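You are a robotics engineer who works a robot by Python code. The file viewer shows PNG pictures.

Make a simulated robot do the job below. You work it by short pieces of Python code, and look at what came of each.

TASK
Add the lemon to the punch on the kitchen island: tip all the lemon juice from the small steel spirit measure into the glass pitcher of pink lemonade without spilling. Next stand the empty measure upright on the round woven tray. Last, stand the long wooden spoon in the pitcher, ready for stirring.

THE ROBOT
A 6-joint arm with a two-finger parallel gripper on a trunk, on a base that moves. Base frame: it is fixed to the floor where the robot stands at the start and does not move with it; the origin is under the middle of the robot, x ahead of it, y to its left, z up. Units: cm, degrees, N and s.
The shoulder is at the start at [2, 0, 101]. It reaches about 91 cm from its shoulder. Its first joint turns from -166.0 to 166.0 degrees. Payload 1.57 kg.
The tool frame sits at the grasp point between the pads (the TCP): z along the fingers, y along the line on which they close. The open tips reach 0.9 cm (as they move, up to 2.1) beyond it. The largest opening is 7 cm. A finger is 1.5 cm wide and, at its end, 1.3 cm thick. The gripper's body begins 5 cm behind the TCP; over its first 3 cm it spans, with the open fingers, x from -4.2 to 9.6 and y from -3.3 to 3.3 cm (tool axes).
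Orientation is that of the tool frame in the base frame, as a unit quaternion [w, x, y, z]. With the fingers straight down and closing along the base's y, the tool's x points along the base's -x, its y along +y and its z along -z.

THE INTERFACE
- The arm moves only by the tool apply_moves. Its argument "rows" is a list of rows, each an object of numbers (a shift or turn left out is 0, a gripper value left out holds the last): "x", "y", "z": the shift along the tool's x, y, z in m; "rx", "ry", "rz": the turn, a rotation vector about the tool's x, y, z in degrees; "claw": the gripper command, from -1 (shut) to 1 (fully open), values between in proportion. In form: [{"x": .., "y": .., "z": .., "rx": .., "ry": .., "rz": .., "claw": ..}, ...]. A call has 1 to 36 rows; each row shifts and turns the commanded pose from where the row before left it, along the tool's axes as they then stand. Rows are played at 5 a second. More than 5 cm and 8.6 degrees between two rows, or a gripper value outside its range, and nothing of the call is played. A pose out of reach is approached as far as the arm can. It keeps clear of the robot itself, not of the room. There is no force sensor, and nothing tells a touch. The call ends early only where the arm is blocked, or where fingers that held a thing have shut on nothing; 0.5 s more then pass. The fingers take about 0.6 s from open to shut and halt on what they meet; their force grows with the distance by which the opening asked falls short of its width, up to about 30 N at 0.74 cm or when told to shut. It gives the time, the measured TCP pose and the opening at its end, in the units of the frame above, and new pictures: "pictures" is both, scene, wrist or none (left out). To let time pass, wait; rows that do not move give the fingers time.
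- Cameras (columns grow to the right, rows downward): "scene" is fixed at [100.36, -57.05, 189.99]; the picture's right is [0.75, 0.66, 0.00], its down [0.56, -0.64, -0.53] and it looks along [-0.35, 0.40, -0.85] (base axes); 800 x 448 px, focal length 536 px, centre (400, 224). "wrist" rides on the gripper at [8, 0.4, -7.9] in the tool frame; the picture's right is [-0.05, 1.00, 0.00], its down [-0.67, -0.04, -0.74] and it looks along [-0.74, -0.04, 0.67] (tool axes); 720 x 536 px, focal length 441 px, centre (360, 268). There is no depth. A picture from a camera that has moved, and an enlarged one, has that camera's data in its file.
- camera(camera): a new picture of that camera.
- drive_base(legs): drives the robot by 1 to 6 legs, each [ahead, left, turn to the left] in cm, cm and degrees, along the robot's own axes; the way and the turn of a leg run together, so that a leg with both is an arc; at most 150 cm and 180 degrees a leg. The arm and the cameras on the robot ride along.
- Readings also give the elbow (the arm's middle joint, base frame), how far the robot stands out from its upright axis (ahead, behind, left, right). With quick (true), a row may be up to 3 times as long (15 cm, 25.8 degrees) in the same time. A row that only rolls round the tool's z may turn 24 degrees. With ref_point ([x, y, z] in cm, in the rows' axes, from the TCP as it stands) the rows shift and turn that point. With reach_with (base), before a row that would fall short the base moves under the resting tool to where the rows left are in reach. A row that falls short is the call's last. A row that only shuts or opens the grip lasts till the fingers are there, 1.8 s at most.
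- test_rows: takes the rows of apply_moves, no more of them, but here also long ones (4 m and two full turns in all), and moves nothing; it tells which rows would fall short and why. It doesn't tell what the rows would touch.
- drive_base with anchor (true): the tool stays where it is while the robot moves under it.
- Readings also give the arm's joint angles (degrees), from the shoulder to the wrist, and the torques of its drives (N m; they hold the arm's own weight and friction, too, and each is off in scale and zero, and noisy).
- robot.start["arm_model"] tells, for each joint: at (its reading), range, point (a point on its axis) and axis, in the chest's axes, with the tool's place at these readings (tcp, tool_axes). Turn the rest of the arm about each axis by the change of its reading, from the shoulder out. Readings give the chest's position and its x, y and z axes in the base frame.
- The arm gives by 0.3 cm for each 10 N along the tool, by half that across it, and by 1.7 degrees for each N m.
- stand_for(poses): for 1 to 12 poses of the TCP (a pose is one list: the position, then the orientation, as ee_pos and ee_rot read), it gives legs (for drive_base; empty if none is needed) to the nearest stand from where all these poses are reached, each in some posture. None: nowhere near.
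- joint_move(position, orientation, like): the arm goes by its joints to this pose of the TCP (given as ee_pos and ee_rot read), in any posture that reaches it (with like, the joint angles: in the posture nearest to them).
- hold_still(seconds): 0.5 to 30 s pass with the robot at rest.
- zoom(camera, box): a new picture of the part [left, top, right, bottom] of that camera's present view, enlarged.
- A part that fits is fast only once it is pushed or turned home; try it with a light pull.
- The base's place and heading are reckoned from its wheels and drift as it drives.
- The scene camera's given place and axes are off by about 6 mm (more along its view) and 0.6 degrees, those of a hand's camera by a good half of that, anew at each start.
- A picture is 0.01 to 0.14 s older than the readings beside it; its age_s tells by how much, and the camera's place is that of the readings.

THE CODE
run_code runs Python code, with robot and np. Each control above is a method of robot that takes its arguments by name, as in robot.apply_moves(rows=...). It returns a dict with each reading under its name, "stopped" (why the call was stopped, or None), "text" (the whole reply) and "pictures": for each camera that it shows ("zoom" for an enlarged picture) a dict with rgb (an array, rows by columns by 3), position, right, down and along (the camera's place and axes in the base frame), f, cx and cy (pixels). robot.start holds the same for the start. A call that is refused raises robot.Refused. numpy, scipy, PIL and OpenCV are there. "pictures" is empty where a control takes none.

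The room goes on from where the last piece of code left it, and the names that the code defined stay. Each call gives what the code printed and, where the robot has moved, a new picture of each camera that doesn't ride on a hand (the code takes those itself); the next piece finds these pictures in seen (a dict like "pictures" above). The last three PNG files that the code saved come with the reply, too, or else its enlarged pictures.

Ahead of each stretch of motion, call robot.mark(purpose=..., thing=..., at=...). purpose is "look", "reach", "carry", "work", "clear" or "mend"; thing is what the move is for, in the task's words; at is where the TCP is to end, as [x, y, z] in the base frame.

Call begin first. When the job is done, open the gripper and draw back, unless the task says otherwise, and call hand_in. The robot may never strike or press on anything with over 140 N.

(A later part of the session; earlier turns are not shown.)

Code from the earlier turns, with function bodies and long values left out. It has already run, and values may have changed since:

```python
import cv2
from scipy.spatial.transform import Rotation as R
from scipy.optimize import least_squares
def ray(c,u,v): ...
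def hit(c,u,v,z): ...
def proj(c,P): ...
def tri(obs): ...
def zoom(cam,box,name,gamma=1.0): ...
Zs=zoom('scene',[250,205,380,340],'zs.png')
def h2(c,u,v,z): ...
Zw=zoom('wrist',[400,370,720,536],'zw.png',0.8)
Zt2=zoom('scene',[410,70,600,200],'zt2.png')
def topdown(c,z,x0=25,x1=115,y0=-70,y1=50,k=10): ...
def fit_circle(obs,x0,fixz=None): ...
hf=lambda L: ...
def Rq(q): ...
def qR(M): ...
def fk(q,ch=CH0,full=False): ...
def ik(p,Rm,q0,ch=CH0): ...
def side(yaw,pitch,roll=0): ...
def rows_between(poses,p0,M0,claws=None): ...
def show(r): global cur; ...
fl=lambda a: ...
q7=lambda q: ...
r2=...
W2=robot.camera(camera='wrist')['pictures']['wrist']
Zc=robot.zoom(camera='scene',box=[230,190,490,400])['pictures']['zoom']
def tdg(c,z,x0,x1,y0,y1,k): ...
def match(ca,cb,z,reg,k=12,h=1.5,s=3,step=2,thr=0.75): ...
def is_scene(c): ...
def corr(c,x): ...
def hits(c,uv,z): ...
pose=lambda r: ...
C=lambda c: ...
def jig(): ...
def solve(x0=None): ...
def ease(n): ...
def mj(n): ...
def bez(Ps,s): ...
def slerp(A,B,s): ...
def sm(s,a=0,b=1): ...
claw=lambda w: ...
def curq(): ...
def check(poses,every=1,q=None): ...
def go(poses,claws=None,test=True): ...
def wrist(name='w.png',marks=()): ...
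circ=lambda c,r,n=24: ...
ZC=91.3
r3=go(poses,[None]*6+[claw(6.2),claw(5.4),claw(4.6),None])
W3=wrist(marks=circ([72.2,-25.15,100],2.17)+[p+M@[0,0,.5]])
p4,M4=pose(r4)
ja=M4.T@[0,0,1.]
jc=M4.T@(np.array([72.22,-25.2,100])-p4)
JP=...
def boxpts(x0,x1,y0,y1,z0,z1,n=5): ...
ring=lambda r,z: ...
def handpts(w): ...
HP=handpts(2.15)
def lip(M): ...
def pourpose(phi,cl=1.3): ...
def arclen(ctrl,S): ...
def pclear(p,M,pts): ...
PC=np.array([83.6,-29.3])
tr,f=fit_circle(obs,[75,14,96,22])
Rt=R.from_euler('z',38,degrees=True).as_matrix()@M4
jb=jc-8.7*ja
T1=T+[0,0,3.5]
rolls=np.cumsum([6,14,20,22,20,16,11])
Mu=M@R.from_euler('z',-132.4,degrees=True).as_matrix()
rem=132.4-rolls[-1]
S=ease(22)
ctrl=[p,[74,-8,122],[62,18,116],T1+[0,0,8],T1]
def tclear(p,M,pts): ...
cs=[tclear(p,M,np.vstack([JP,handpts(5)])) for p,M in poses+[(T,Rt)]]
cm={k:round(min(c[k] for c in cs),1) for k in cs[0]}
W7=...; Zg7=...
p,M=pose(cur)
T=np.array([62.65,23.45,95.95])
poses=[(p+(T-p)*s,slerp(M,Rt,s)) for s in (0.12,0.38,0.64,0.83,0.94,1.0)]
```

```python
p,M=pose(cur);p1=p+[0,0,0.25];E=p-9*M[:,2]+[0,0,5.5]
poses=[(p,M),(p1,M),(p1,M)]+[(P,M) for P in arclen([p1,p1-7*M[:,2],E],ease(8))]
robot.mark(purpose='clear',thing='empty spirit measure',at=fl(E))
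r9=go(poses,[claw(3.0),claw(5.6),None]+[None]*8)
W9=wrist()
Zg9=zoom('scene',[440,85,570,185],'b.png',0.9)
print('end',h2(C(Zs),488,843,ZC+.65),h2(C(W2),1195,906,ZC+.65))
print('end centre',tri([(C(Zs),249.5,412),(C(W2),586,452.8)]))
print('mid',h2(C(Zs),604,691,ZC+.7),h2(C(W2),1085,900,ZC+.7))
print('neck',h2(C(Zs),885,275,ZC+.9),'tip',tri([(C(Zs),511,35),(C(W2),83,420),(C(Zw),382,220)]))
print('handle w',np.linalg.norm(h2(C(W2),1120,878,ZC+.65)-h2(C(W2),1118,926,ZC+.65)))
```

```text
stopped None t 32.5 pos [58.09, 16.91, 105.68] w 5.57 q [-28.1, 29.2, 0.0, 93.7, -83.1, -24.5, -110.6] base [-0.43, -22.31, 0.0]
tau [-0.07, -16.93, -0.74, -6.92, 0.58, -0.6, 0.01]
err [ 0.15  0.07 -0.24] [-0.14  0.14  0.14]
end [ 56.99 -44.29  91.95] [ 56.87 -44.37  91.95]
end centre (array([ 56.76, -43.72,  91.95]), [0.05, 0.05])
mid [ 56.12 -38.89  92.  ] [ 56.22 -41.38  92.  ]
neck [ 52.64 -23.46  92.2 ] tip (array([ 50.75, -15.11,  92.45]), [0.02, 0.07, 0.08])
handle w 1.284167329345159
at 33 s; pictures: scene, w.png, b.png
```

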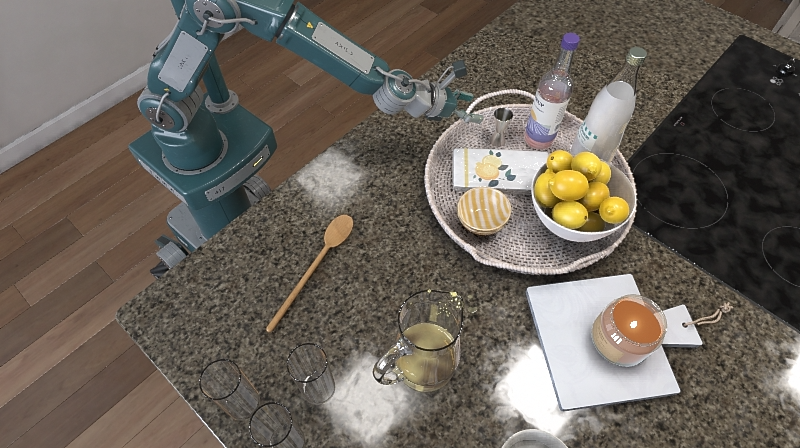

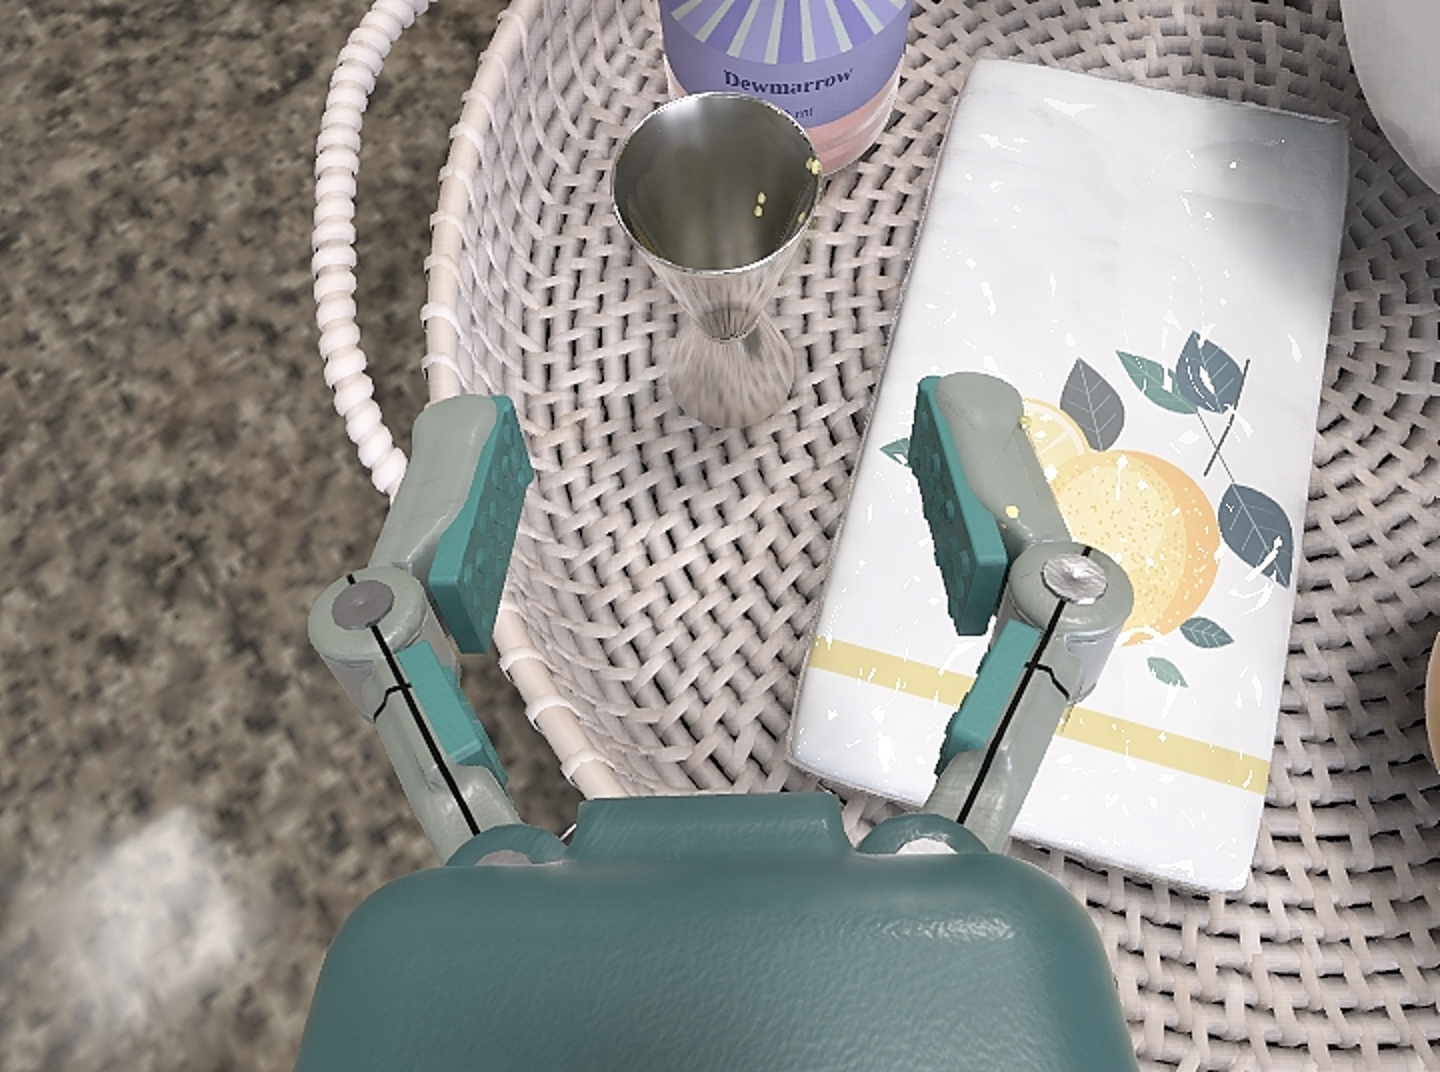

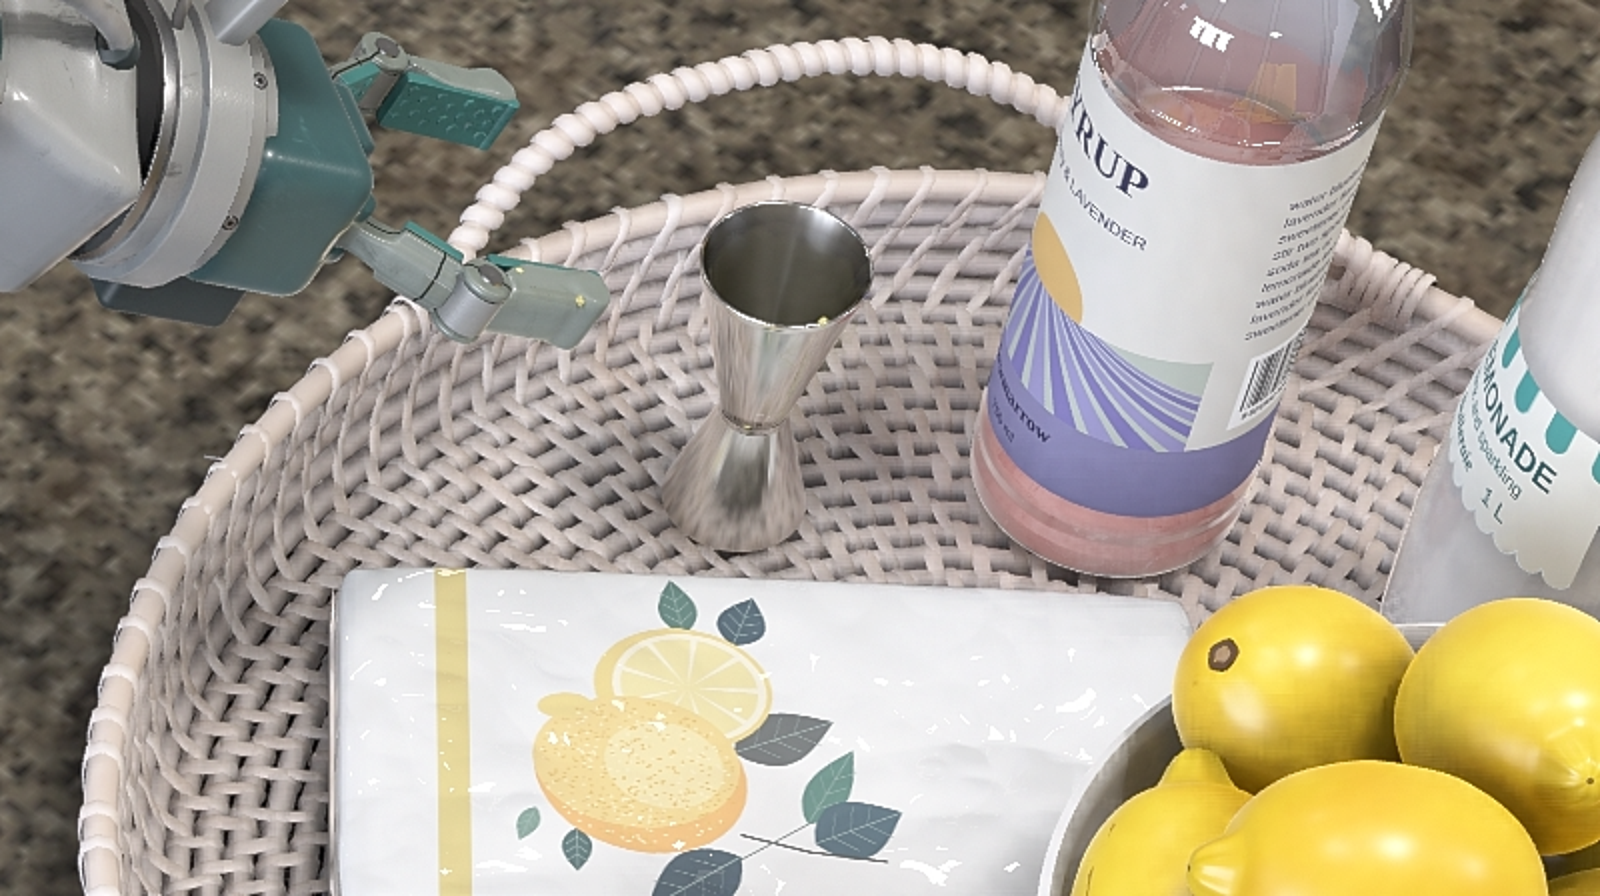

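```python
SE=np.array([56.92,-44.33,91.95]);ST=np.array([50.75,-15.11,92.45]);u=(SE-ST)/np.linalg.norm(SE-ST)
syaw=np.degrees(np.arctan2(u[1],u[0]));Rs=side(syaw,90)
GS=SE-4.4*u;GS[2]=93.48;preS=GS+[0,0,7.5]-1.0*np.r_[u[:2],0]
CH=np.array(cur['chest position']);qs,e=ik(preS,Rs,[18,30,90,0,60,-120],CH);print(syaw,GS,qs,e)
def oclear(p,M,pts):
    A=pts@M.T+p;o={}
    for n,c,r_,zt in [('jig',(62.8,23.8),2.2,101.2),('g1',(63.4,-56.3),3.4,106.3),('g2',(72,-45.5),3.4,106.3),('g3',(74,-55.6),3.4,106.3),('pit',PC,5.7,112.3),('syrup',(70.4,31),3.6,121),('tray',tr[:2],23.3,96),('lemons',(88,15.5),11,110)]:
        o[n]=np.maximum(np.linalg.norm(A[:,:2]-c,axis=1)-r_,A[:,2]-zt).min()
    o['counter']=A[:,2].min()-ZC
    return {k:float(round(v,1)) for k,v in o.items()}
q0=curq()
for t in np.linspace(0,1,11):
    p,M=fk(q0+(qs-q0)*t,CH);print(round(t,1),p,oclear(p,M,handpts(5.6)))
print(oclear(GS,Rs,handpts(3.5)))
tipT=Rs.T@(ST-GS);print(tipT)
FY=-36;hv=np.array([np.cos(np.radians(FY)),np.sin(np.radians(FY)),0])
Mtop=side(FY,-17);Ptop=np.r_[PC,116]-1.5*hv-Mtop@tipT
def carry_spoon(p0,n=26):
    S=ease(n);P=arclen([p0,p0+[0,0,22],[58,-33,139],Ptop+[-6,-1,1],Ptop],S)
    return [(pp,side(syaw+(FY-syaw)*sm(s,.15,1),90-107*sm(s,.06,.95))) for pp,s in zip(P,S)]
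poses=carry_spoon(GS);q=check(poses,2,qs)
print(np.array([p+M@tipT for p,M in poses[::2]]))
print(max(np.linalg.norm([r['rx'],r['ry'],r['rz']]) for r in rows_between(poses,GS,Rs)),max(np.linalg.norm([r['x'],r['y'],r['z']]) for r in rows_between(poses,GS,Rs)))
Mf=side(FY,-19.5);Pf=np.r_[PC,92.1]+3.3*hv-Mf@tipT;print(Pf,ik(Pf,Mf,q,CH))
```

```text
-78.07675857749642 [ 56.01 -40.03  93.48] [  17.3    31.96   79.7     0.     68.37 -119.23] 2.7706701301358037e-14
0.0 [ 57.81  16.99 105.9 ] {'jig': 4.2, 'g1': 53.1, 'g2': 45.3, 'g3': 55.4, 'pit': 36.3, 'syrup': 12.8, 'tray': 8.1, 'lemons': 14.5, 'counter': 12.8}
0.1 [ 63.5   10.3  106.49] {'jig': 6.6, 'g1': 48.3, 'g2': 40.6, 'g3': 50.7, 'pit': 32.2, 'syrup': 14.2, 'tray': 8.6, 'lemons': 10.3, 'counter': 13.3}
0.2 [ 67.64   2.68 106.61] {'jig': 15.0, 'g1': 43.7, 'g2': 36.1, 'g3': 46.1, 'pit': 25.4, 'syrup': 20.1, 'tray': 8.6, 'lemons': 10.5, 'counter': 13.3}
0.3 [ 70.07  -5.32 106.25] {'jig': 23.1, 'g1': 39.4, 'g2': 31.7, 'g3': 41.9, 'pit': 17.2, 'syrup': 28.2, 'tray': 8.0, 'lemons': 12.0, 'counter': 12.7}
0.4 [ 70.8  -13.16 105.48] {'jig': 29.0, 'g1': 35.1, 'g2': 24.3, 'g3': 34.5, 'pit': 10.5, 'syrup': 35.8, 'tray': 7.5, 'lemons': 17.7, 'counter': 11.7}
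0.5 [ 70.03 -20.35 104.4 ] {'jig': 33.0, 'g1': 28.5, 'g2': 16.9, 'g3': 27.1, 'pit': 7.7, 'syrup': 40.3, 'tray': 9.2, 'lemons': 24.6, 'counter': 10.4}
0.6 [ 68.06 -26.52 103.19] {'jig': 37.4, 'g1': 21.2, 'g2': 10.0, 'g3': 20.3, 'pit': 6.6, 'syrup': 44.5, 'tray': 15.0, 'lemons': 30.8, 'counter': 9.1}
0.7 [ 65.28 -31.44 102.04] {'jig': 41.8, 'g1': 14.6, 'g2': 6.4, 'g3': 15.3, 'pit': 8.1, 'syrup': 48.8, 'tray': 18.3, 'lemons': 34.4, 'counter': 7.9}
0.8 [ 62.09 -35.08 101.17] {'jig': 46.3, 'g1': 9.4, 'g2': 4.5, 'g3': 12.5, 'pit': 12.0, 'syrup': 53.1, 'tray': 21.5, 'lemons': 38.1, 'counter': 7.2}
0.9 [ 58.84 -37.53 100.76] {'jig': 50.6, 'g1': 6.4, 'g2': 5.6, 'g3': 11.2, 'pit': 15.8, 'syrup': 57.5, 'tray': 25.3, 'lemons': 42.2, 'counter': 7.0}
1.0 [ 55.8  -39.05 100.98] {'jig': 55.0, 'g1': 4.6, 'g2': 9.0, 'g3': 12.4, 'pit': 17.8, 'syrup': 62.0, 'tray': 29.7, 'lemons': 46.3, 'counter': 7.6}
{'jig': 56.0, 'g1': 3.7, 'g2': 7.5, 'g3': 11.8, 'pit': 17.9, 'syrup': 62.9, 'tray': 30.6, 'lemons': 47.1, 'counter': 0.1}
[-25.46  -0.     1.03]
0 [ 56.01 -40.03  93.7 ] [  18.   37.   84.    0.   59. -120.] dq 8.9 e 0.0
2 [ 56.02 -40.01  95.41] [  18.   36.   83.    0.   62. -120.] dq 1.3 e 0.0
4 [ 56.06 -39.88  98.74] [  18.   34.   80.   -0.   66. -120.] dq 2.2 e 0.0
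6 [ 56.21 -39.51 103.48] [  16.   31.   78.   -4.   70. -117.] dq 2.5 e 0.0
8 [ 56.57 -38.76 109.32] [  12.   27.   76.  -14.   71. -113.] dq 5.7 e 0.0
10 [ 57.29 -37.51 115.86] [   6.   22.   76.  -30.   70. -109.] dq 8.9 e 0.0
12 [ 58.56 -35.69 122.62] [   0.   17.   80.  -51.   64. -102.] dq 11.2 e 0.0
14 [ 60.56 -33.31 129.02] [ -4.  14.  83. -75.  57. -92.] dq 12.1 e 0.0
16 [ 63.41 -30.52 134.38] [ -6.  15.  82. -97.  53. -80.] dq 10.1 e 0.0
18 [ 66.99 -27.66 138.08] [  -7.   20.   76. -110.   50.  -72.] dq 5.4 e 0.0
20 [ 70.71 -25.33 139.85] [  -8.   26.   66. -114.   48.  -72.] dq 5.3 e 0.0
22 [ 73.71 -23.96 140.22] [  -9.   33.   55. -112.   47.  -76.] dq 4.9 e 0.0
24 [ 75.36 -23.5  140.08] [  -9.   37.   49. -109.   46.  -80.] dq 2.5 e 0.0
25 [ 75.57 -23.46 140.05] [  -9.   37.   48. -109.   46.  -80.] dq 0.9 e 0.0
[[ 50.75 -15.11  92.67]
 [ 50.76 -15.09  94.38]
 [ 50.8  -14.97  97.57]
 [ 50.95 -14.75 100.51]
 [ 50.62 -15.13 101.84]
 [ 50.23 -17.58 101.64]
 [ 51.81 -22.69 101.77]
 [ 56.92 -28.35 104.29]
 [ 64.42 -31.55 108.94]
 [ 71.73 -31.69 113.36]
 [ 77.22 -30.28 115.71]
 [ 80.52 -28.94 116.17]
 [ 82.18 -28.46 116.03]]
11.682168548500409 0.0358440894628157
[ 78.61 -25.67 115.76] (array([  -6.37,   48.18,   69.02, -134.06,   62.14,  -42.69]), 2.71601064417041e-14)
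at 33 s; pictures: none, as the robot has not moved
```

```python
preS=GS+[-0.5,0,11]-1.5*np.r_[u[:2],0];qs,e=ik(preS,Rs,qs,CH)
robot.mark(purpose='reach',thing='long wooden spoon',at=fl(GS))
r10=robot.joint_move(position=fl(preS),orientation=qR(Rs),like=q7(qs));show(r10)
W10=wrist(marks=[SE-s*u for s in (0,4.4,10,15,20,29.87)])
Zg10=zoom('scene',[200,230,360,370],'b.png',0.8)
m=match(C(W10),C(Zs),ZC,(40,72,-48,-10));m=match(C(W10),C(W2),ZC,(40,80,-48,-10))
p,M=pose(cur)
```

```text
stopped None t 35.9 pos [55.17, -38.57, 104.58] w 5.57 q [16.8, 28.9, 0.0, 78.6, -0.1, 72.4, -118.9] base [-0.43, -22.31, 0.0]
tau [-0.19, -16.73, -0.67, -7.3, -0.19, -0.26, 0.03]
matches 66 of 93 shift [ 0.36 -0.23] [0.06 0.05]
matches 38 of 43 shift [ 0.31 -0.25] [0.04 0.03]
at 36 s; pictures: scene, w.png, b.png
```

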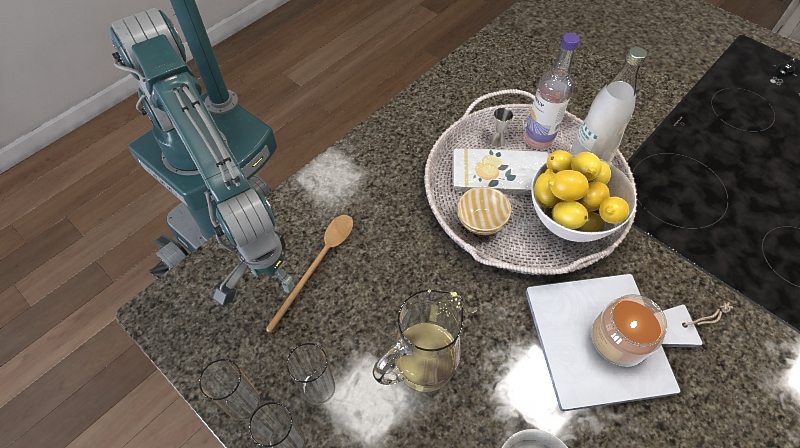

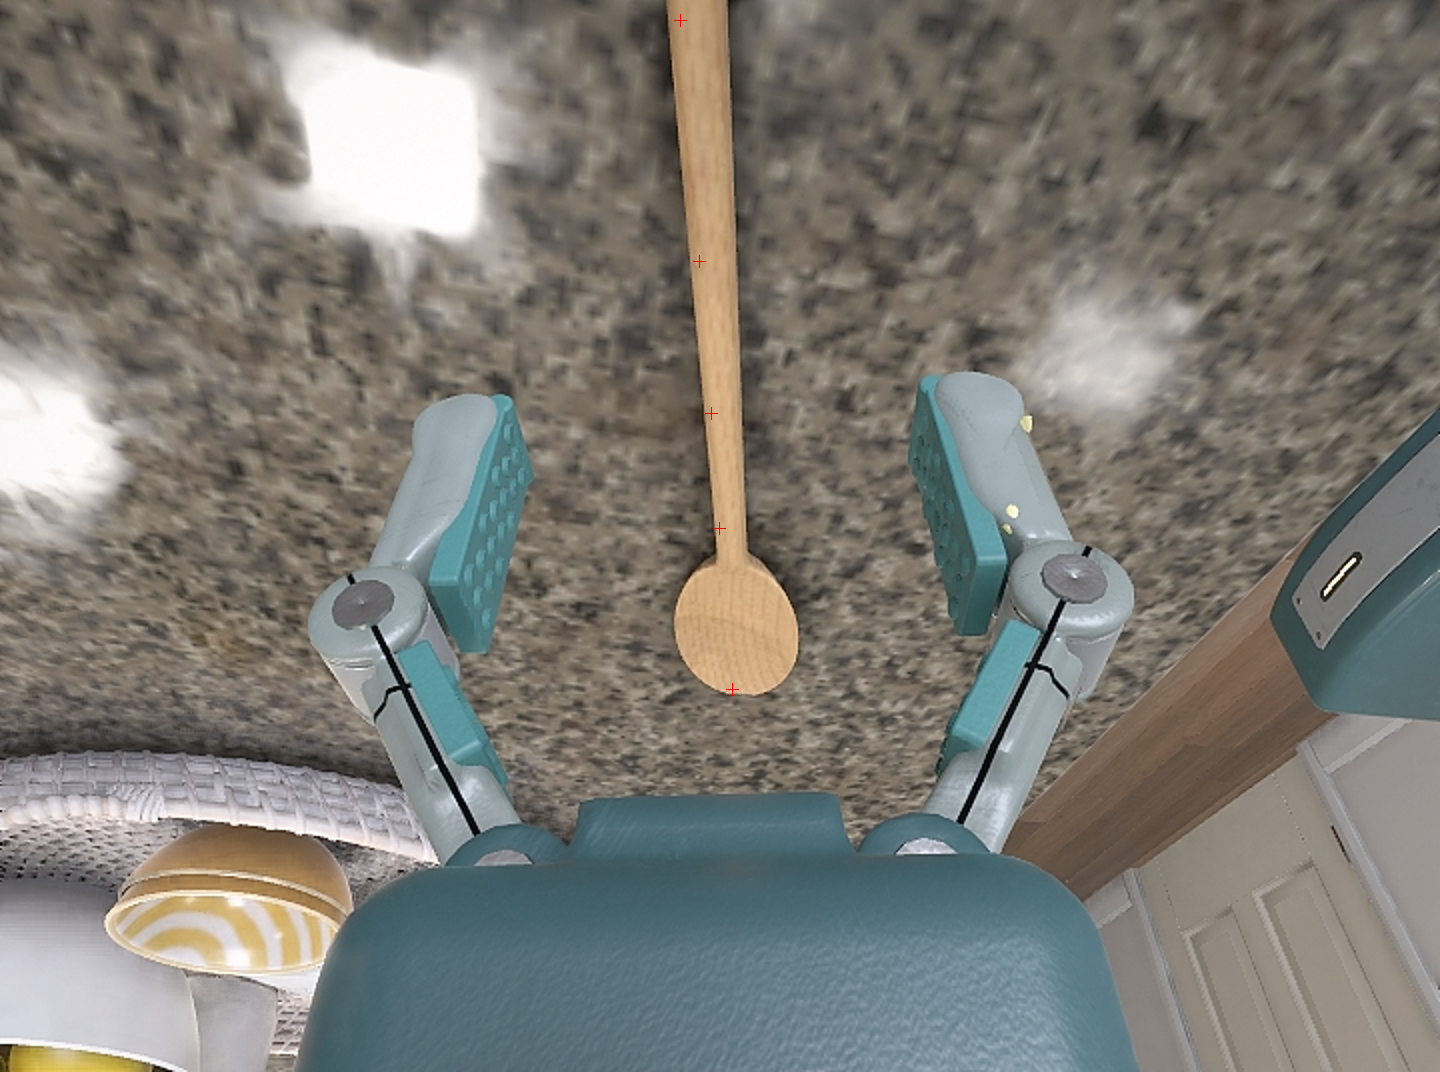

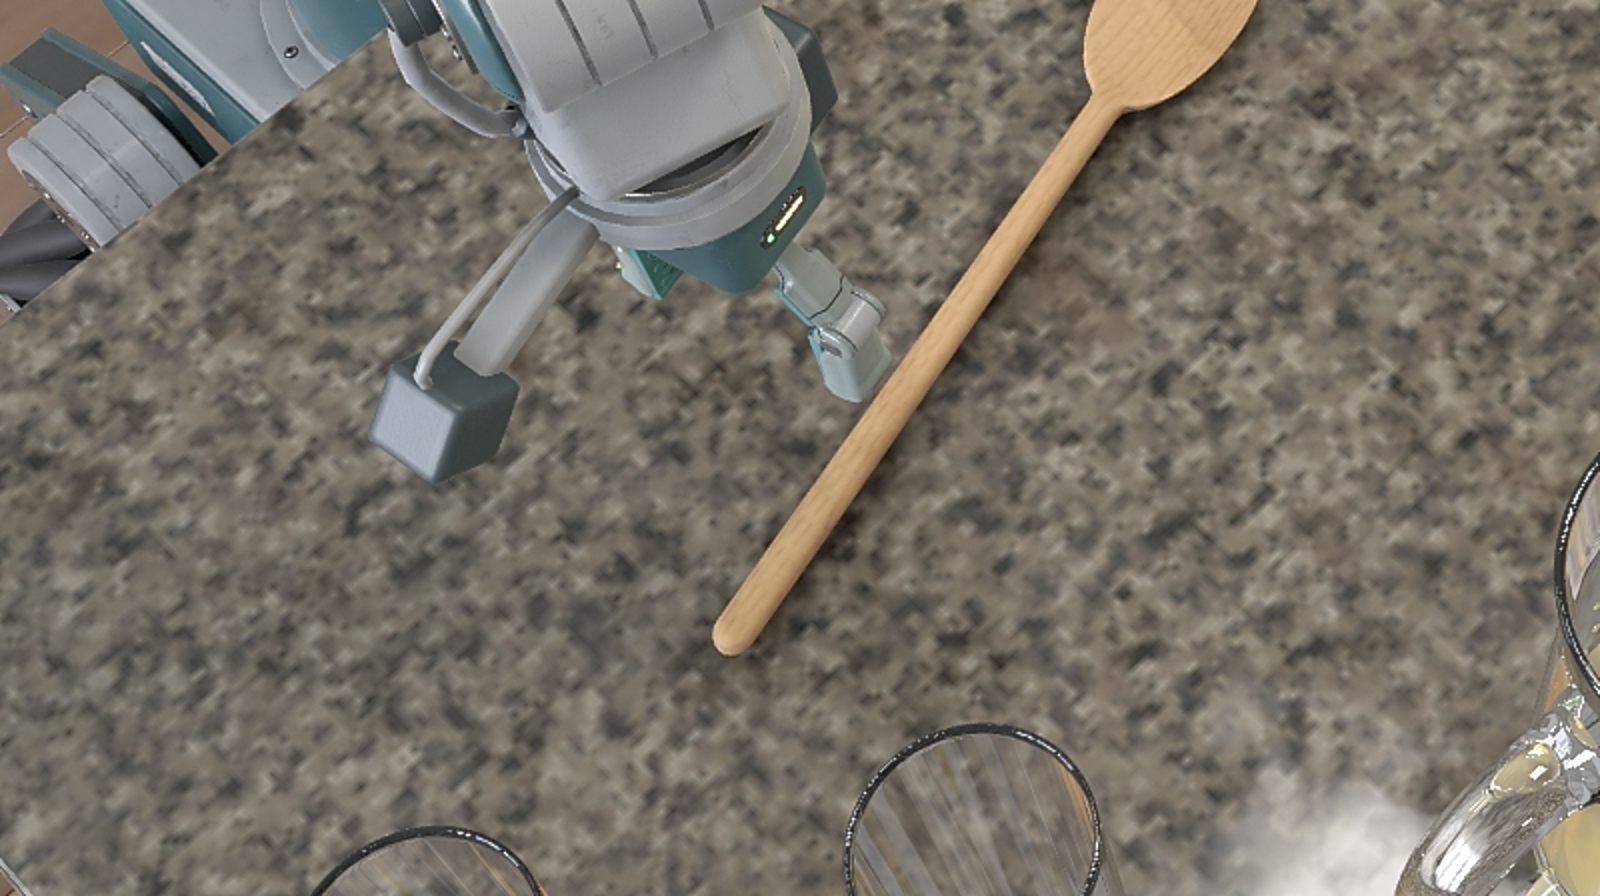

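```python
def localise(W,r,ref,reg,z=ZC):
    ca,ua,cb,ub=match(C(W),C(ref),z,reg);Pw=hits(cb,ub,z);p,M=pose(r)
    def cam(d):
        Q=R.from_rotvec(d[3:],degrees=True).as_matrix();c=dict(ca)
        c.update(position=p+Q@(ca['position']-p)+d[:3],right=Q@ca['right'],down=Q@ca['down'],along=Q@ca['along']);return c
    s=least_squares(lambda d:np.r_[(proj(cam(d),Pw)-ua).ravel(),d[3:]/0.3],np.zeros(6),loss='soft_l1')
    print('true-minus-read',s.x,'rms',s.fun.std().round(2));return s.x
d10=localise(W10,r10,Zs,(40,72,-48,-10))
d3=localise(W3,r3,Zc,(60,85,-42,-8))
d2=localise(W2,r2,Zc,(45,92,-58,0))
print([h2(C(W10),a,b,92.0) for a,b in [(698,20),(714,260),(731,530)]])
```

```text
matches 66 of 93 shift [ 0.36 -0.23] [0.06 0.05]
true-minus-read [ 0.27 -0.1  -0.19  0.09 -0.19 -0.19] rms 0.33
matches 18 of 19 shift [-0.    0.07] [0.02 0.03]
true-minus-read [-0.02  0.06  0.05 -0.02 -0.07 -0.15] rms 0.25
matches 118 of 127 shift [-0.02 -0.01] [0.01 0.01]
true-minus-read [-0.02  0.   -0.   -0.   -0.02 -0.04] rms 0.16
[array([ 55.66, -40.08,  92.  ]), array([ 54.48, -34.56,  92.  ]), array([ 52.35, -24.42,  92.  ])]
at 36 s; pictures: none, as the robot has not moved
```

```python
G2=np.array([55.68,-39.98,93.66]);p,M=pose(cur);S=ease(8)
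poses=[(P,slerp(M,Rs,s)) for P,s in zip(arclen([p,G2+[0,0,5],G2],S),S)]
robot.mark(purpose='reach',thing='long wooden spoon',at=fl(G2))
r11=go(poses,[claw(5),claw(4.4),claw(3.8),claw(3.2)]+[None]*4)
W11=wrist()
Zg11=zoom('scene',[240,260,340,345],'b.png',0.8)
d11=localise(W11,r11,Zs,(40,72,-48,-15))
```

```text
stopped None t 38.4 pos [55.78, -39.98, 93.6] w 3.17 q [18.0, 36.2, 0.0, 84.8, -0.1, 58.9, -120.1] base [-0.43, -22.31, 0.0]
tau [-0.29, -17.24, -0.96, -6.3, 0.07, -0.08, 0.02]
err [ 0.1   0.   -0.06] [-0.16 -0.02  0.09]
matches 29 of 29 shift [ 0.25 -0.2 ] [0.02 0.03]
true-minus-read [ 0.2  -0.22 -0.02  0.15 -0.14 -0.19] rms 0.25
at 38 s; pictures: scene, w.png, b.png
```

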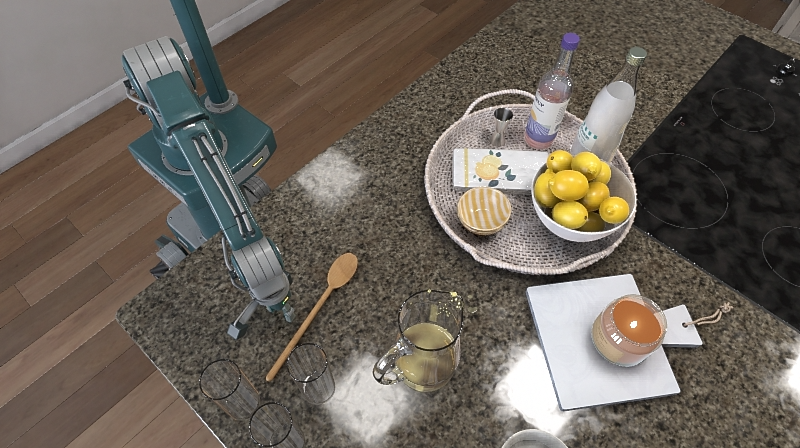

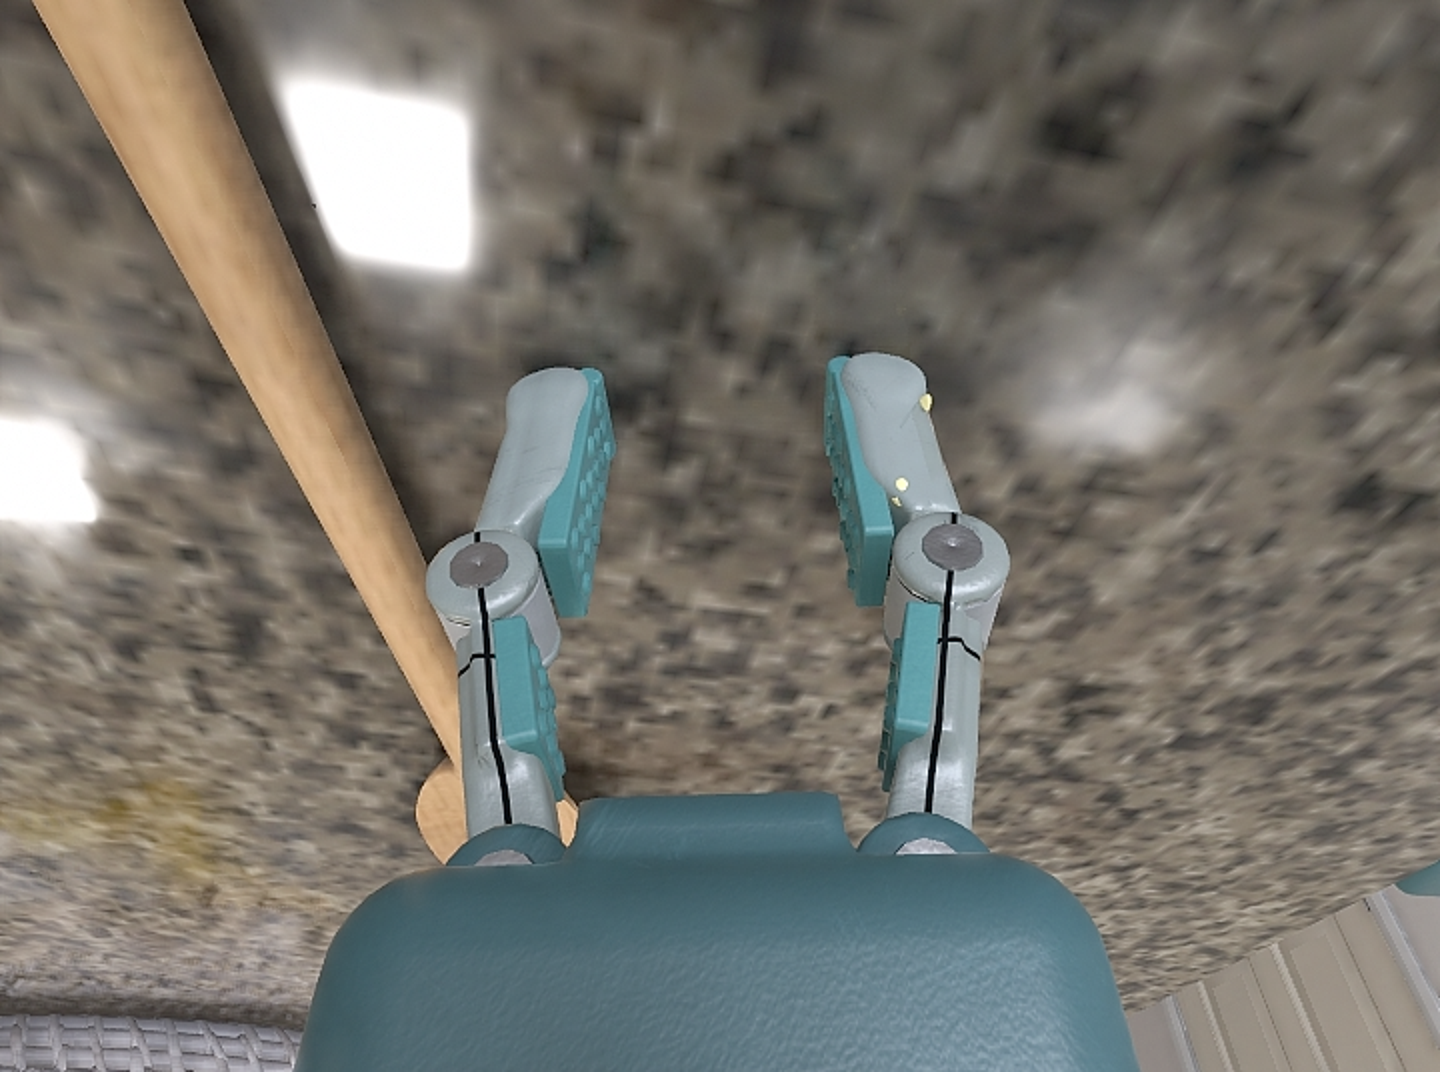

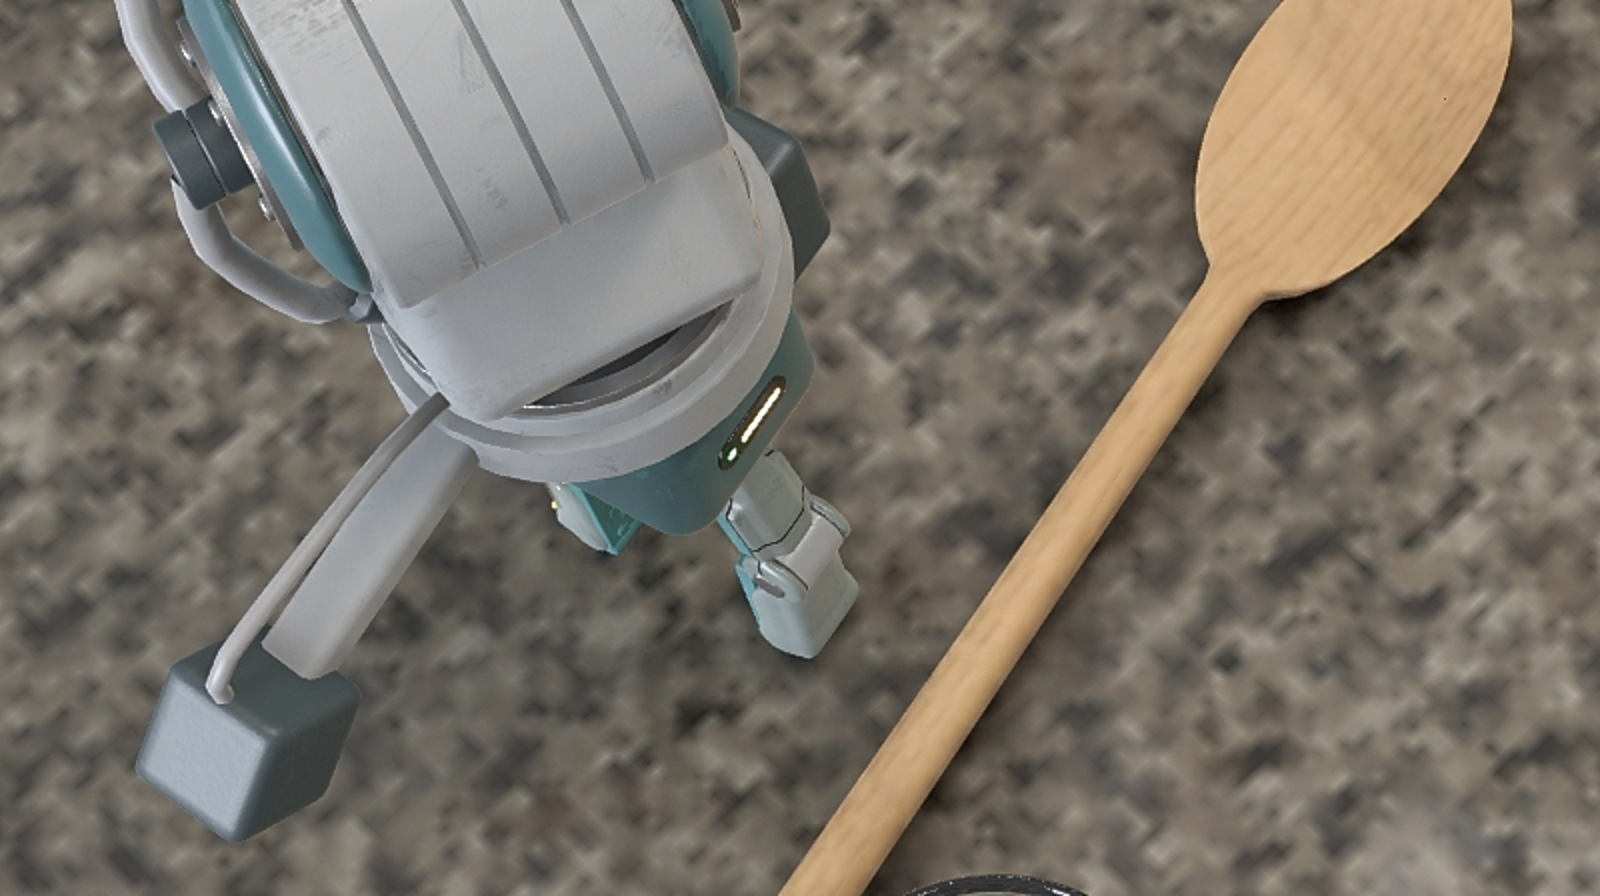

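```python
Zs2=zoom('scene',[240,245,380,390],'a.png',0.8)
Zgl2=zoom('scene',[180,330,360,448],'b.png',0.7)
W11b=wrist()
print(np.abs(W11b['rgb'].astype(float)-W11['rgb']).mean())
```

```text
1.9044992053620784
at 38 s; pictures: a.png, b.png, w.png
```

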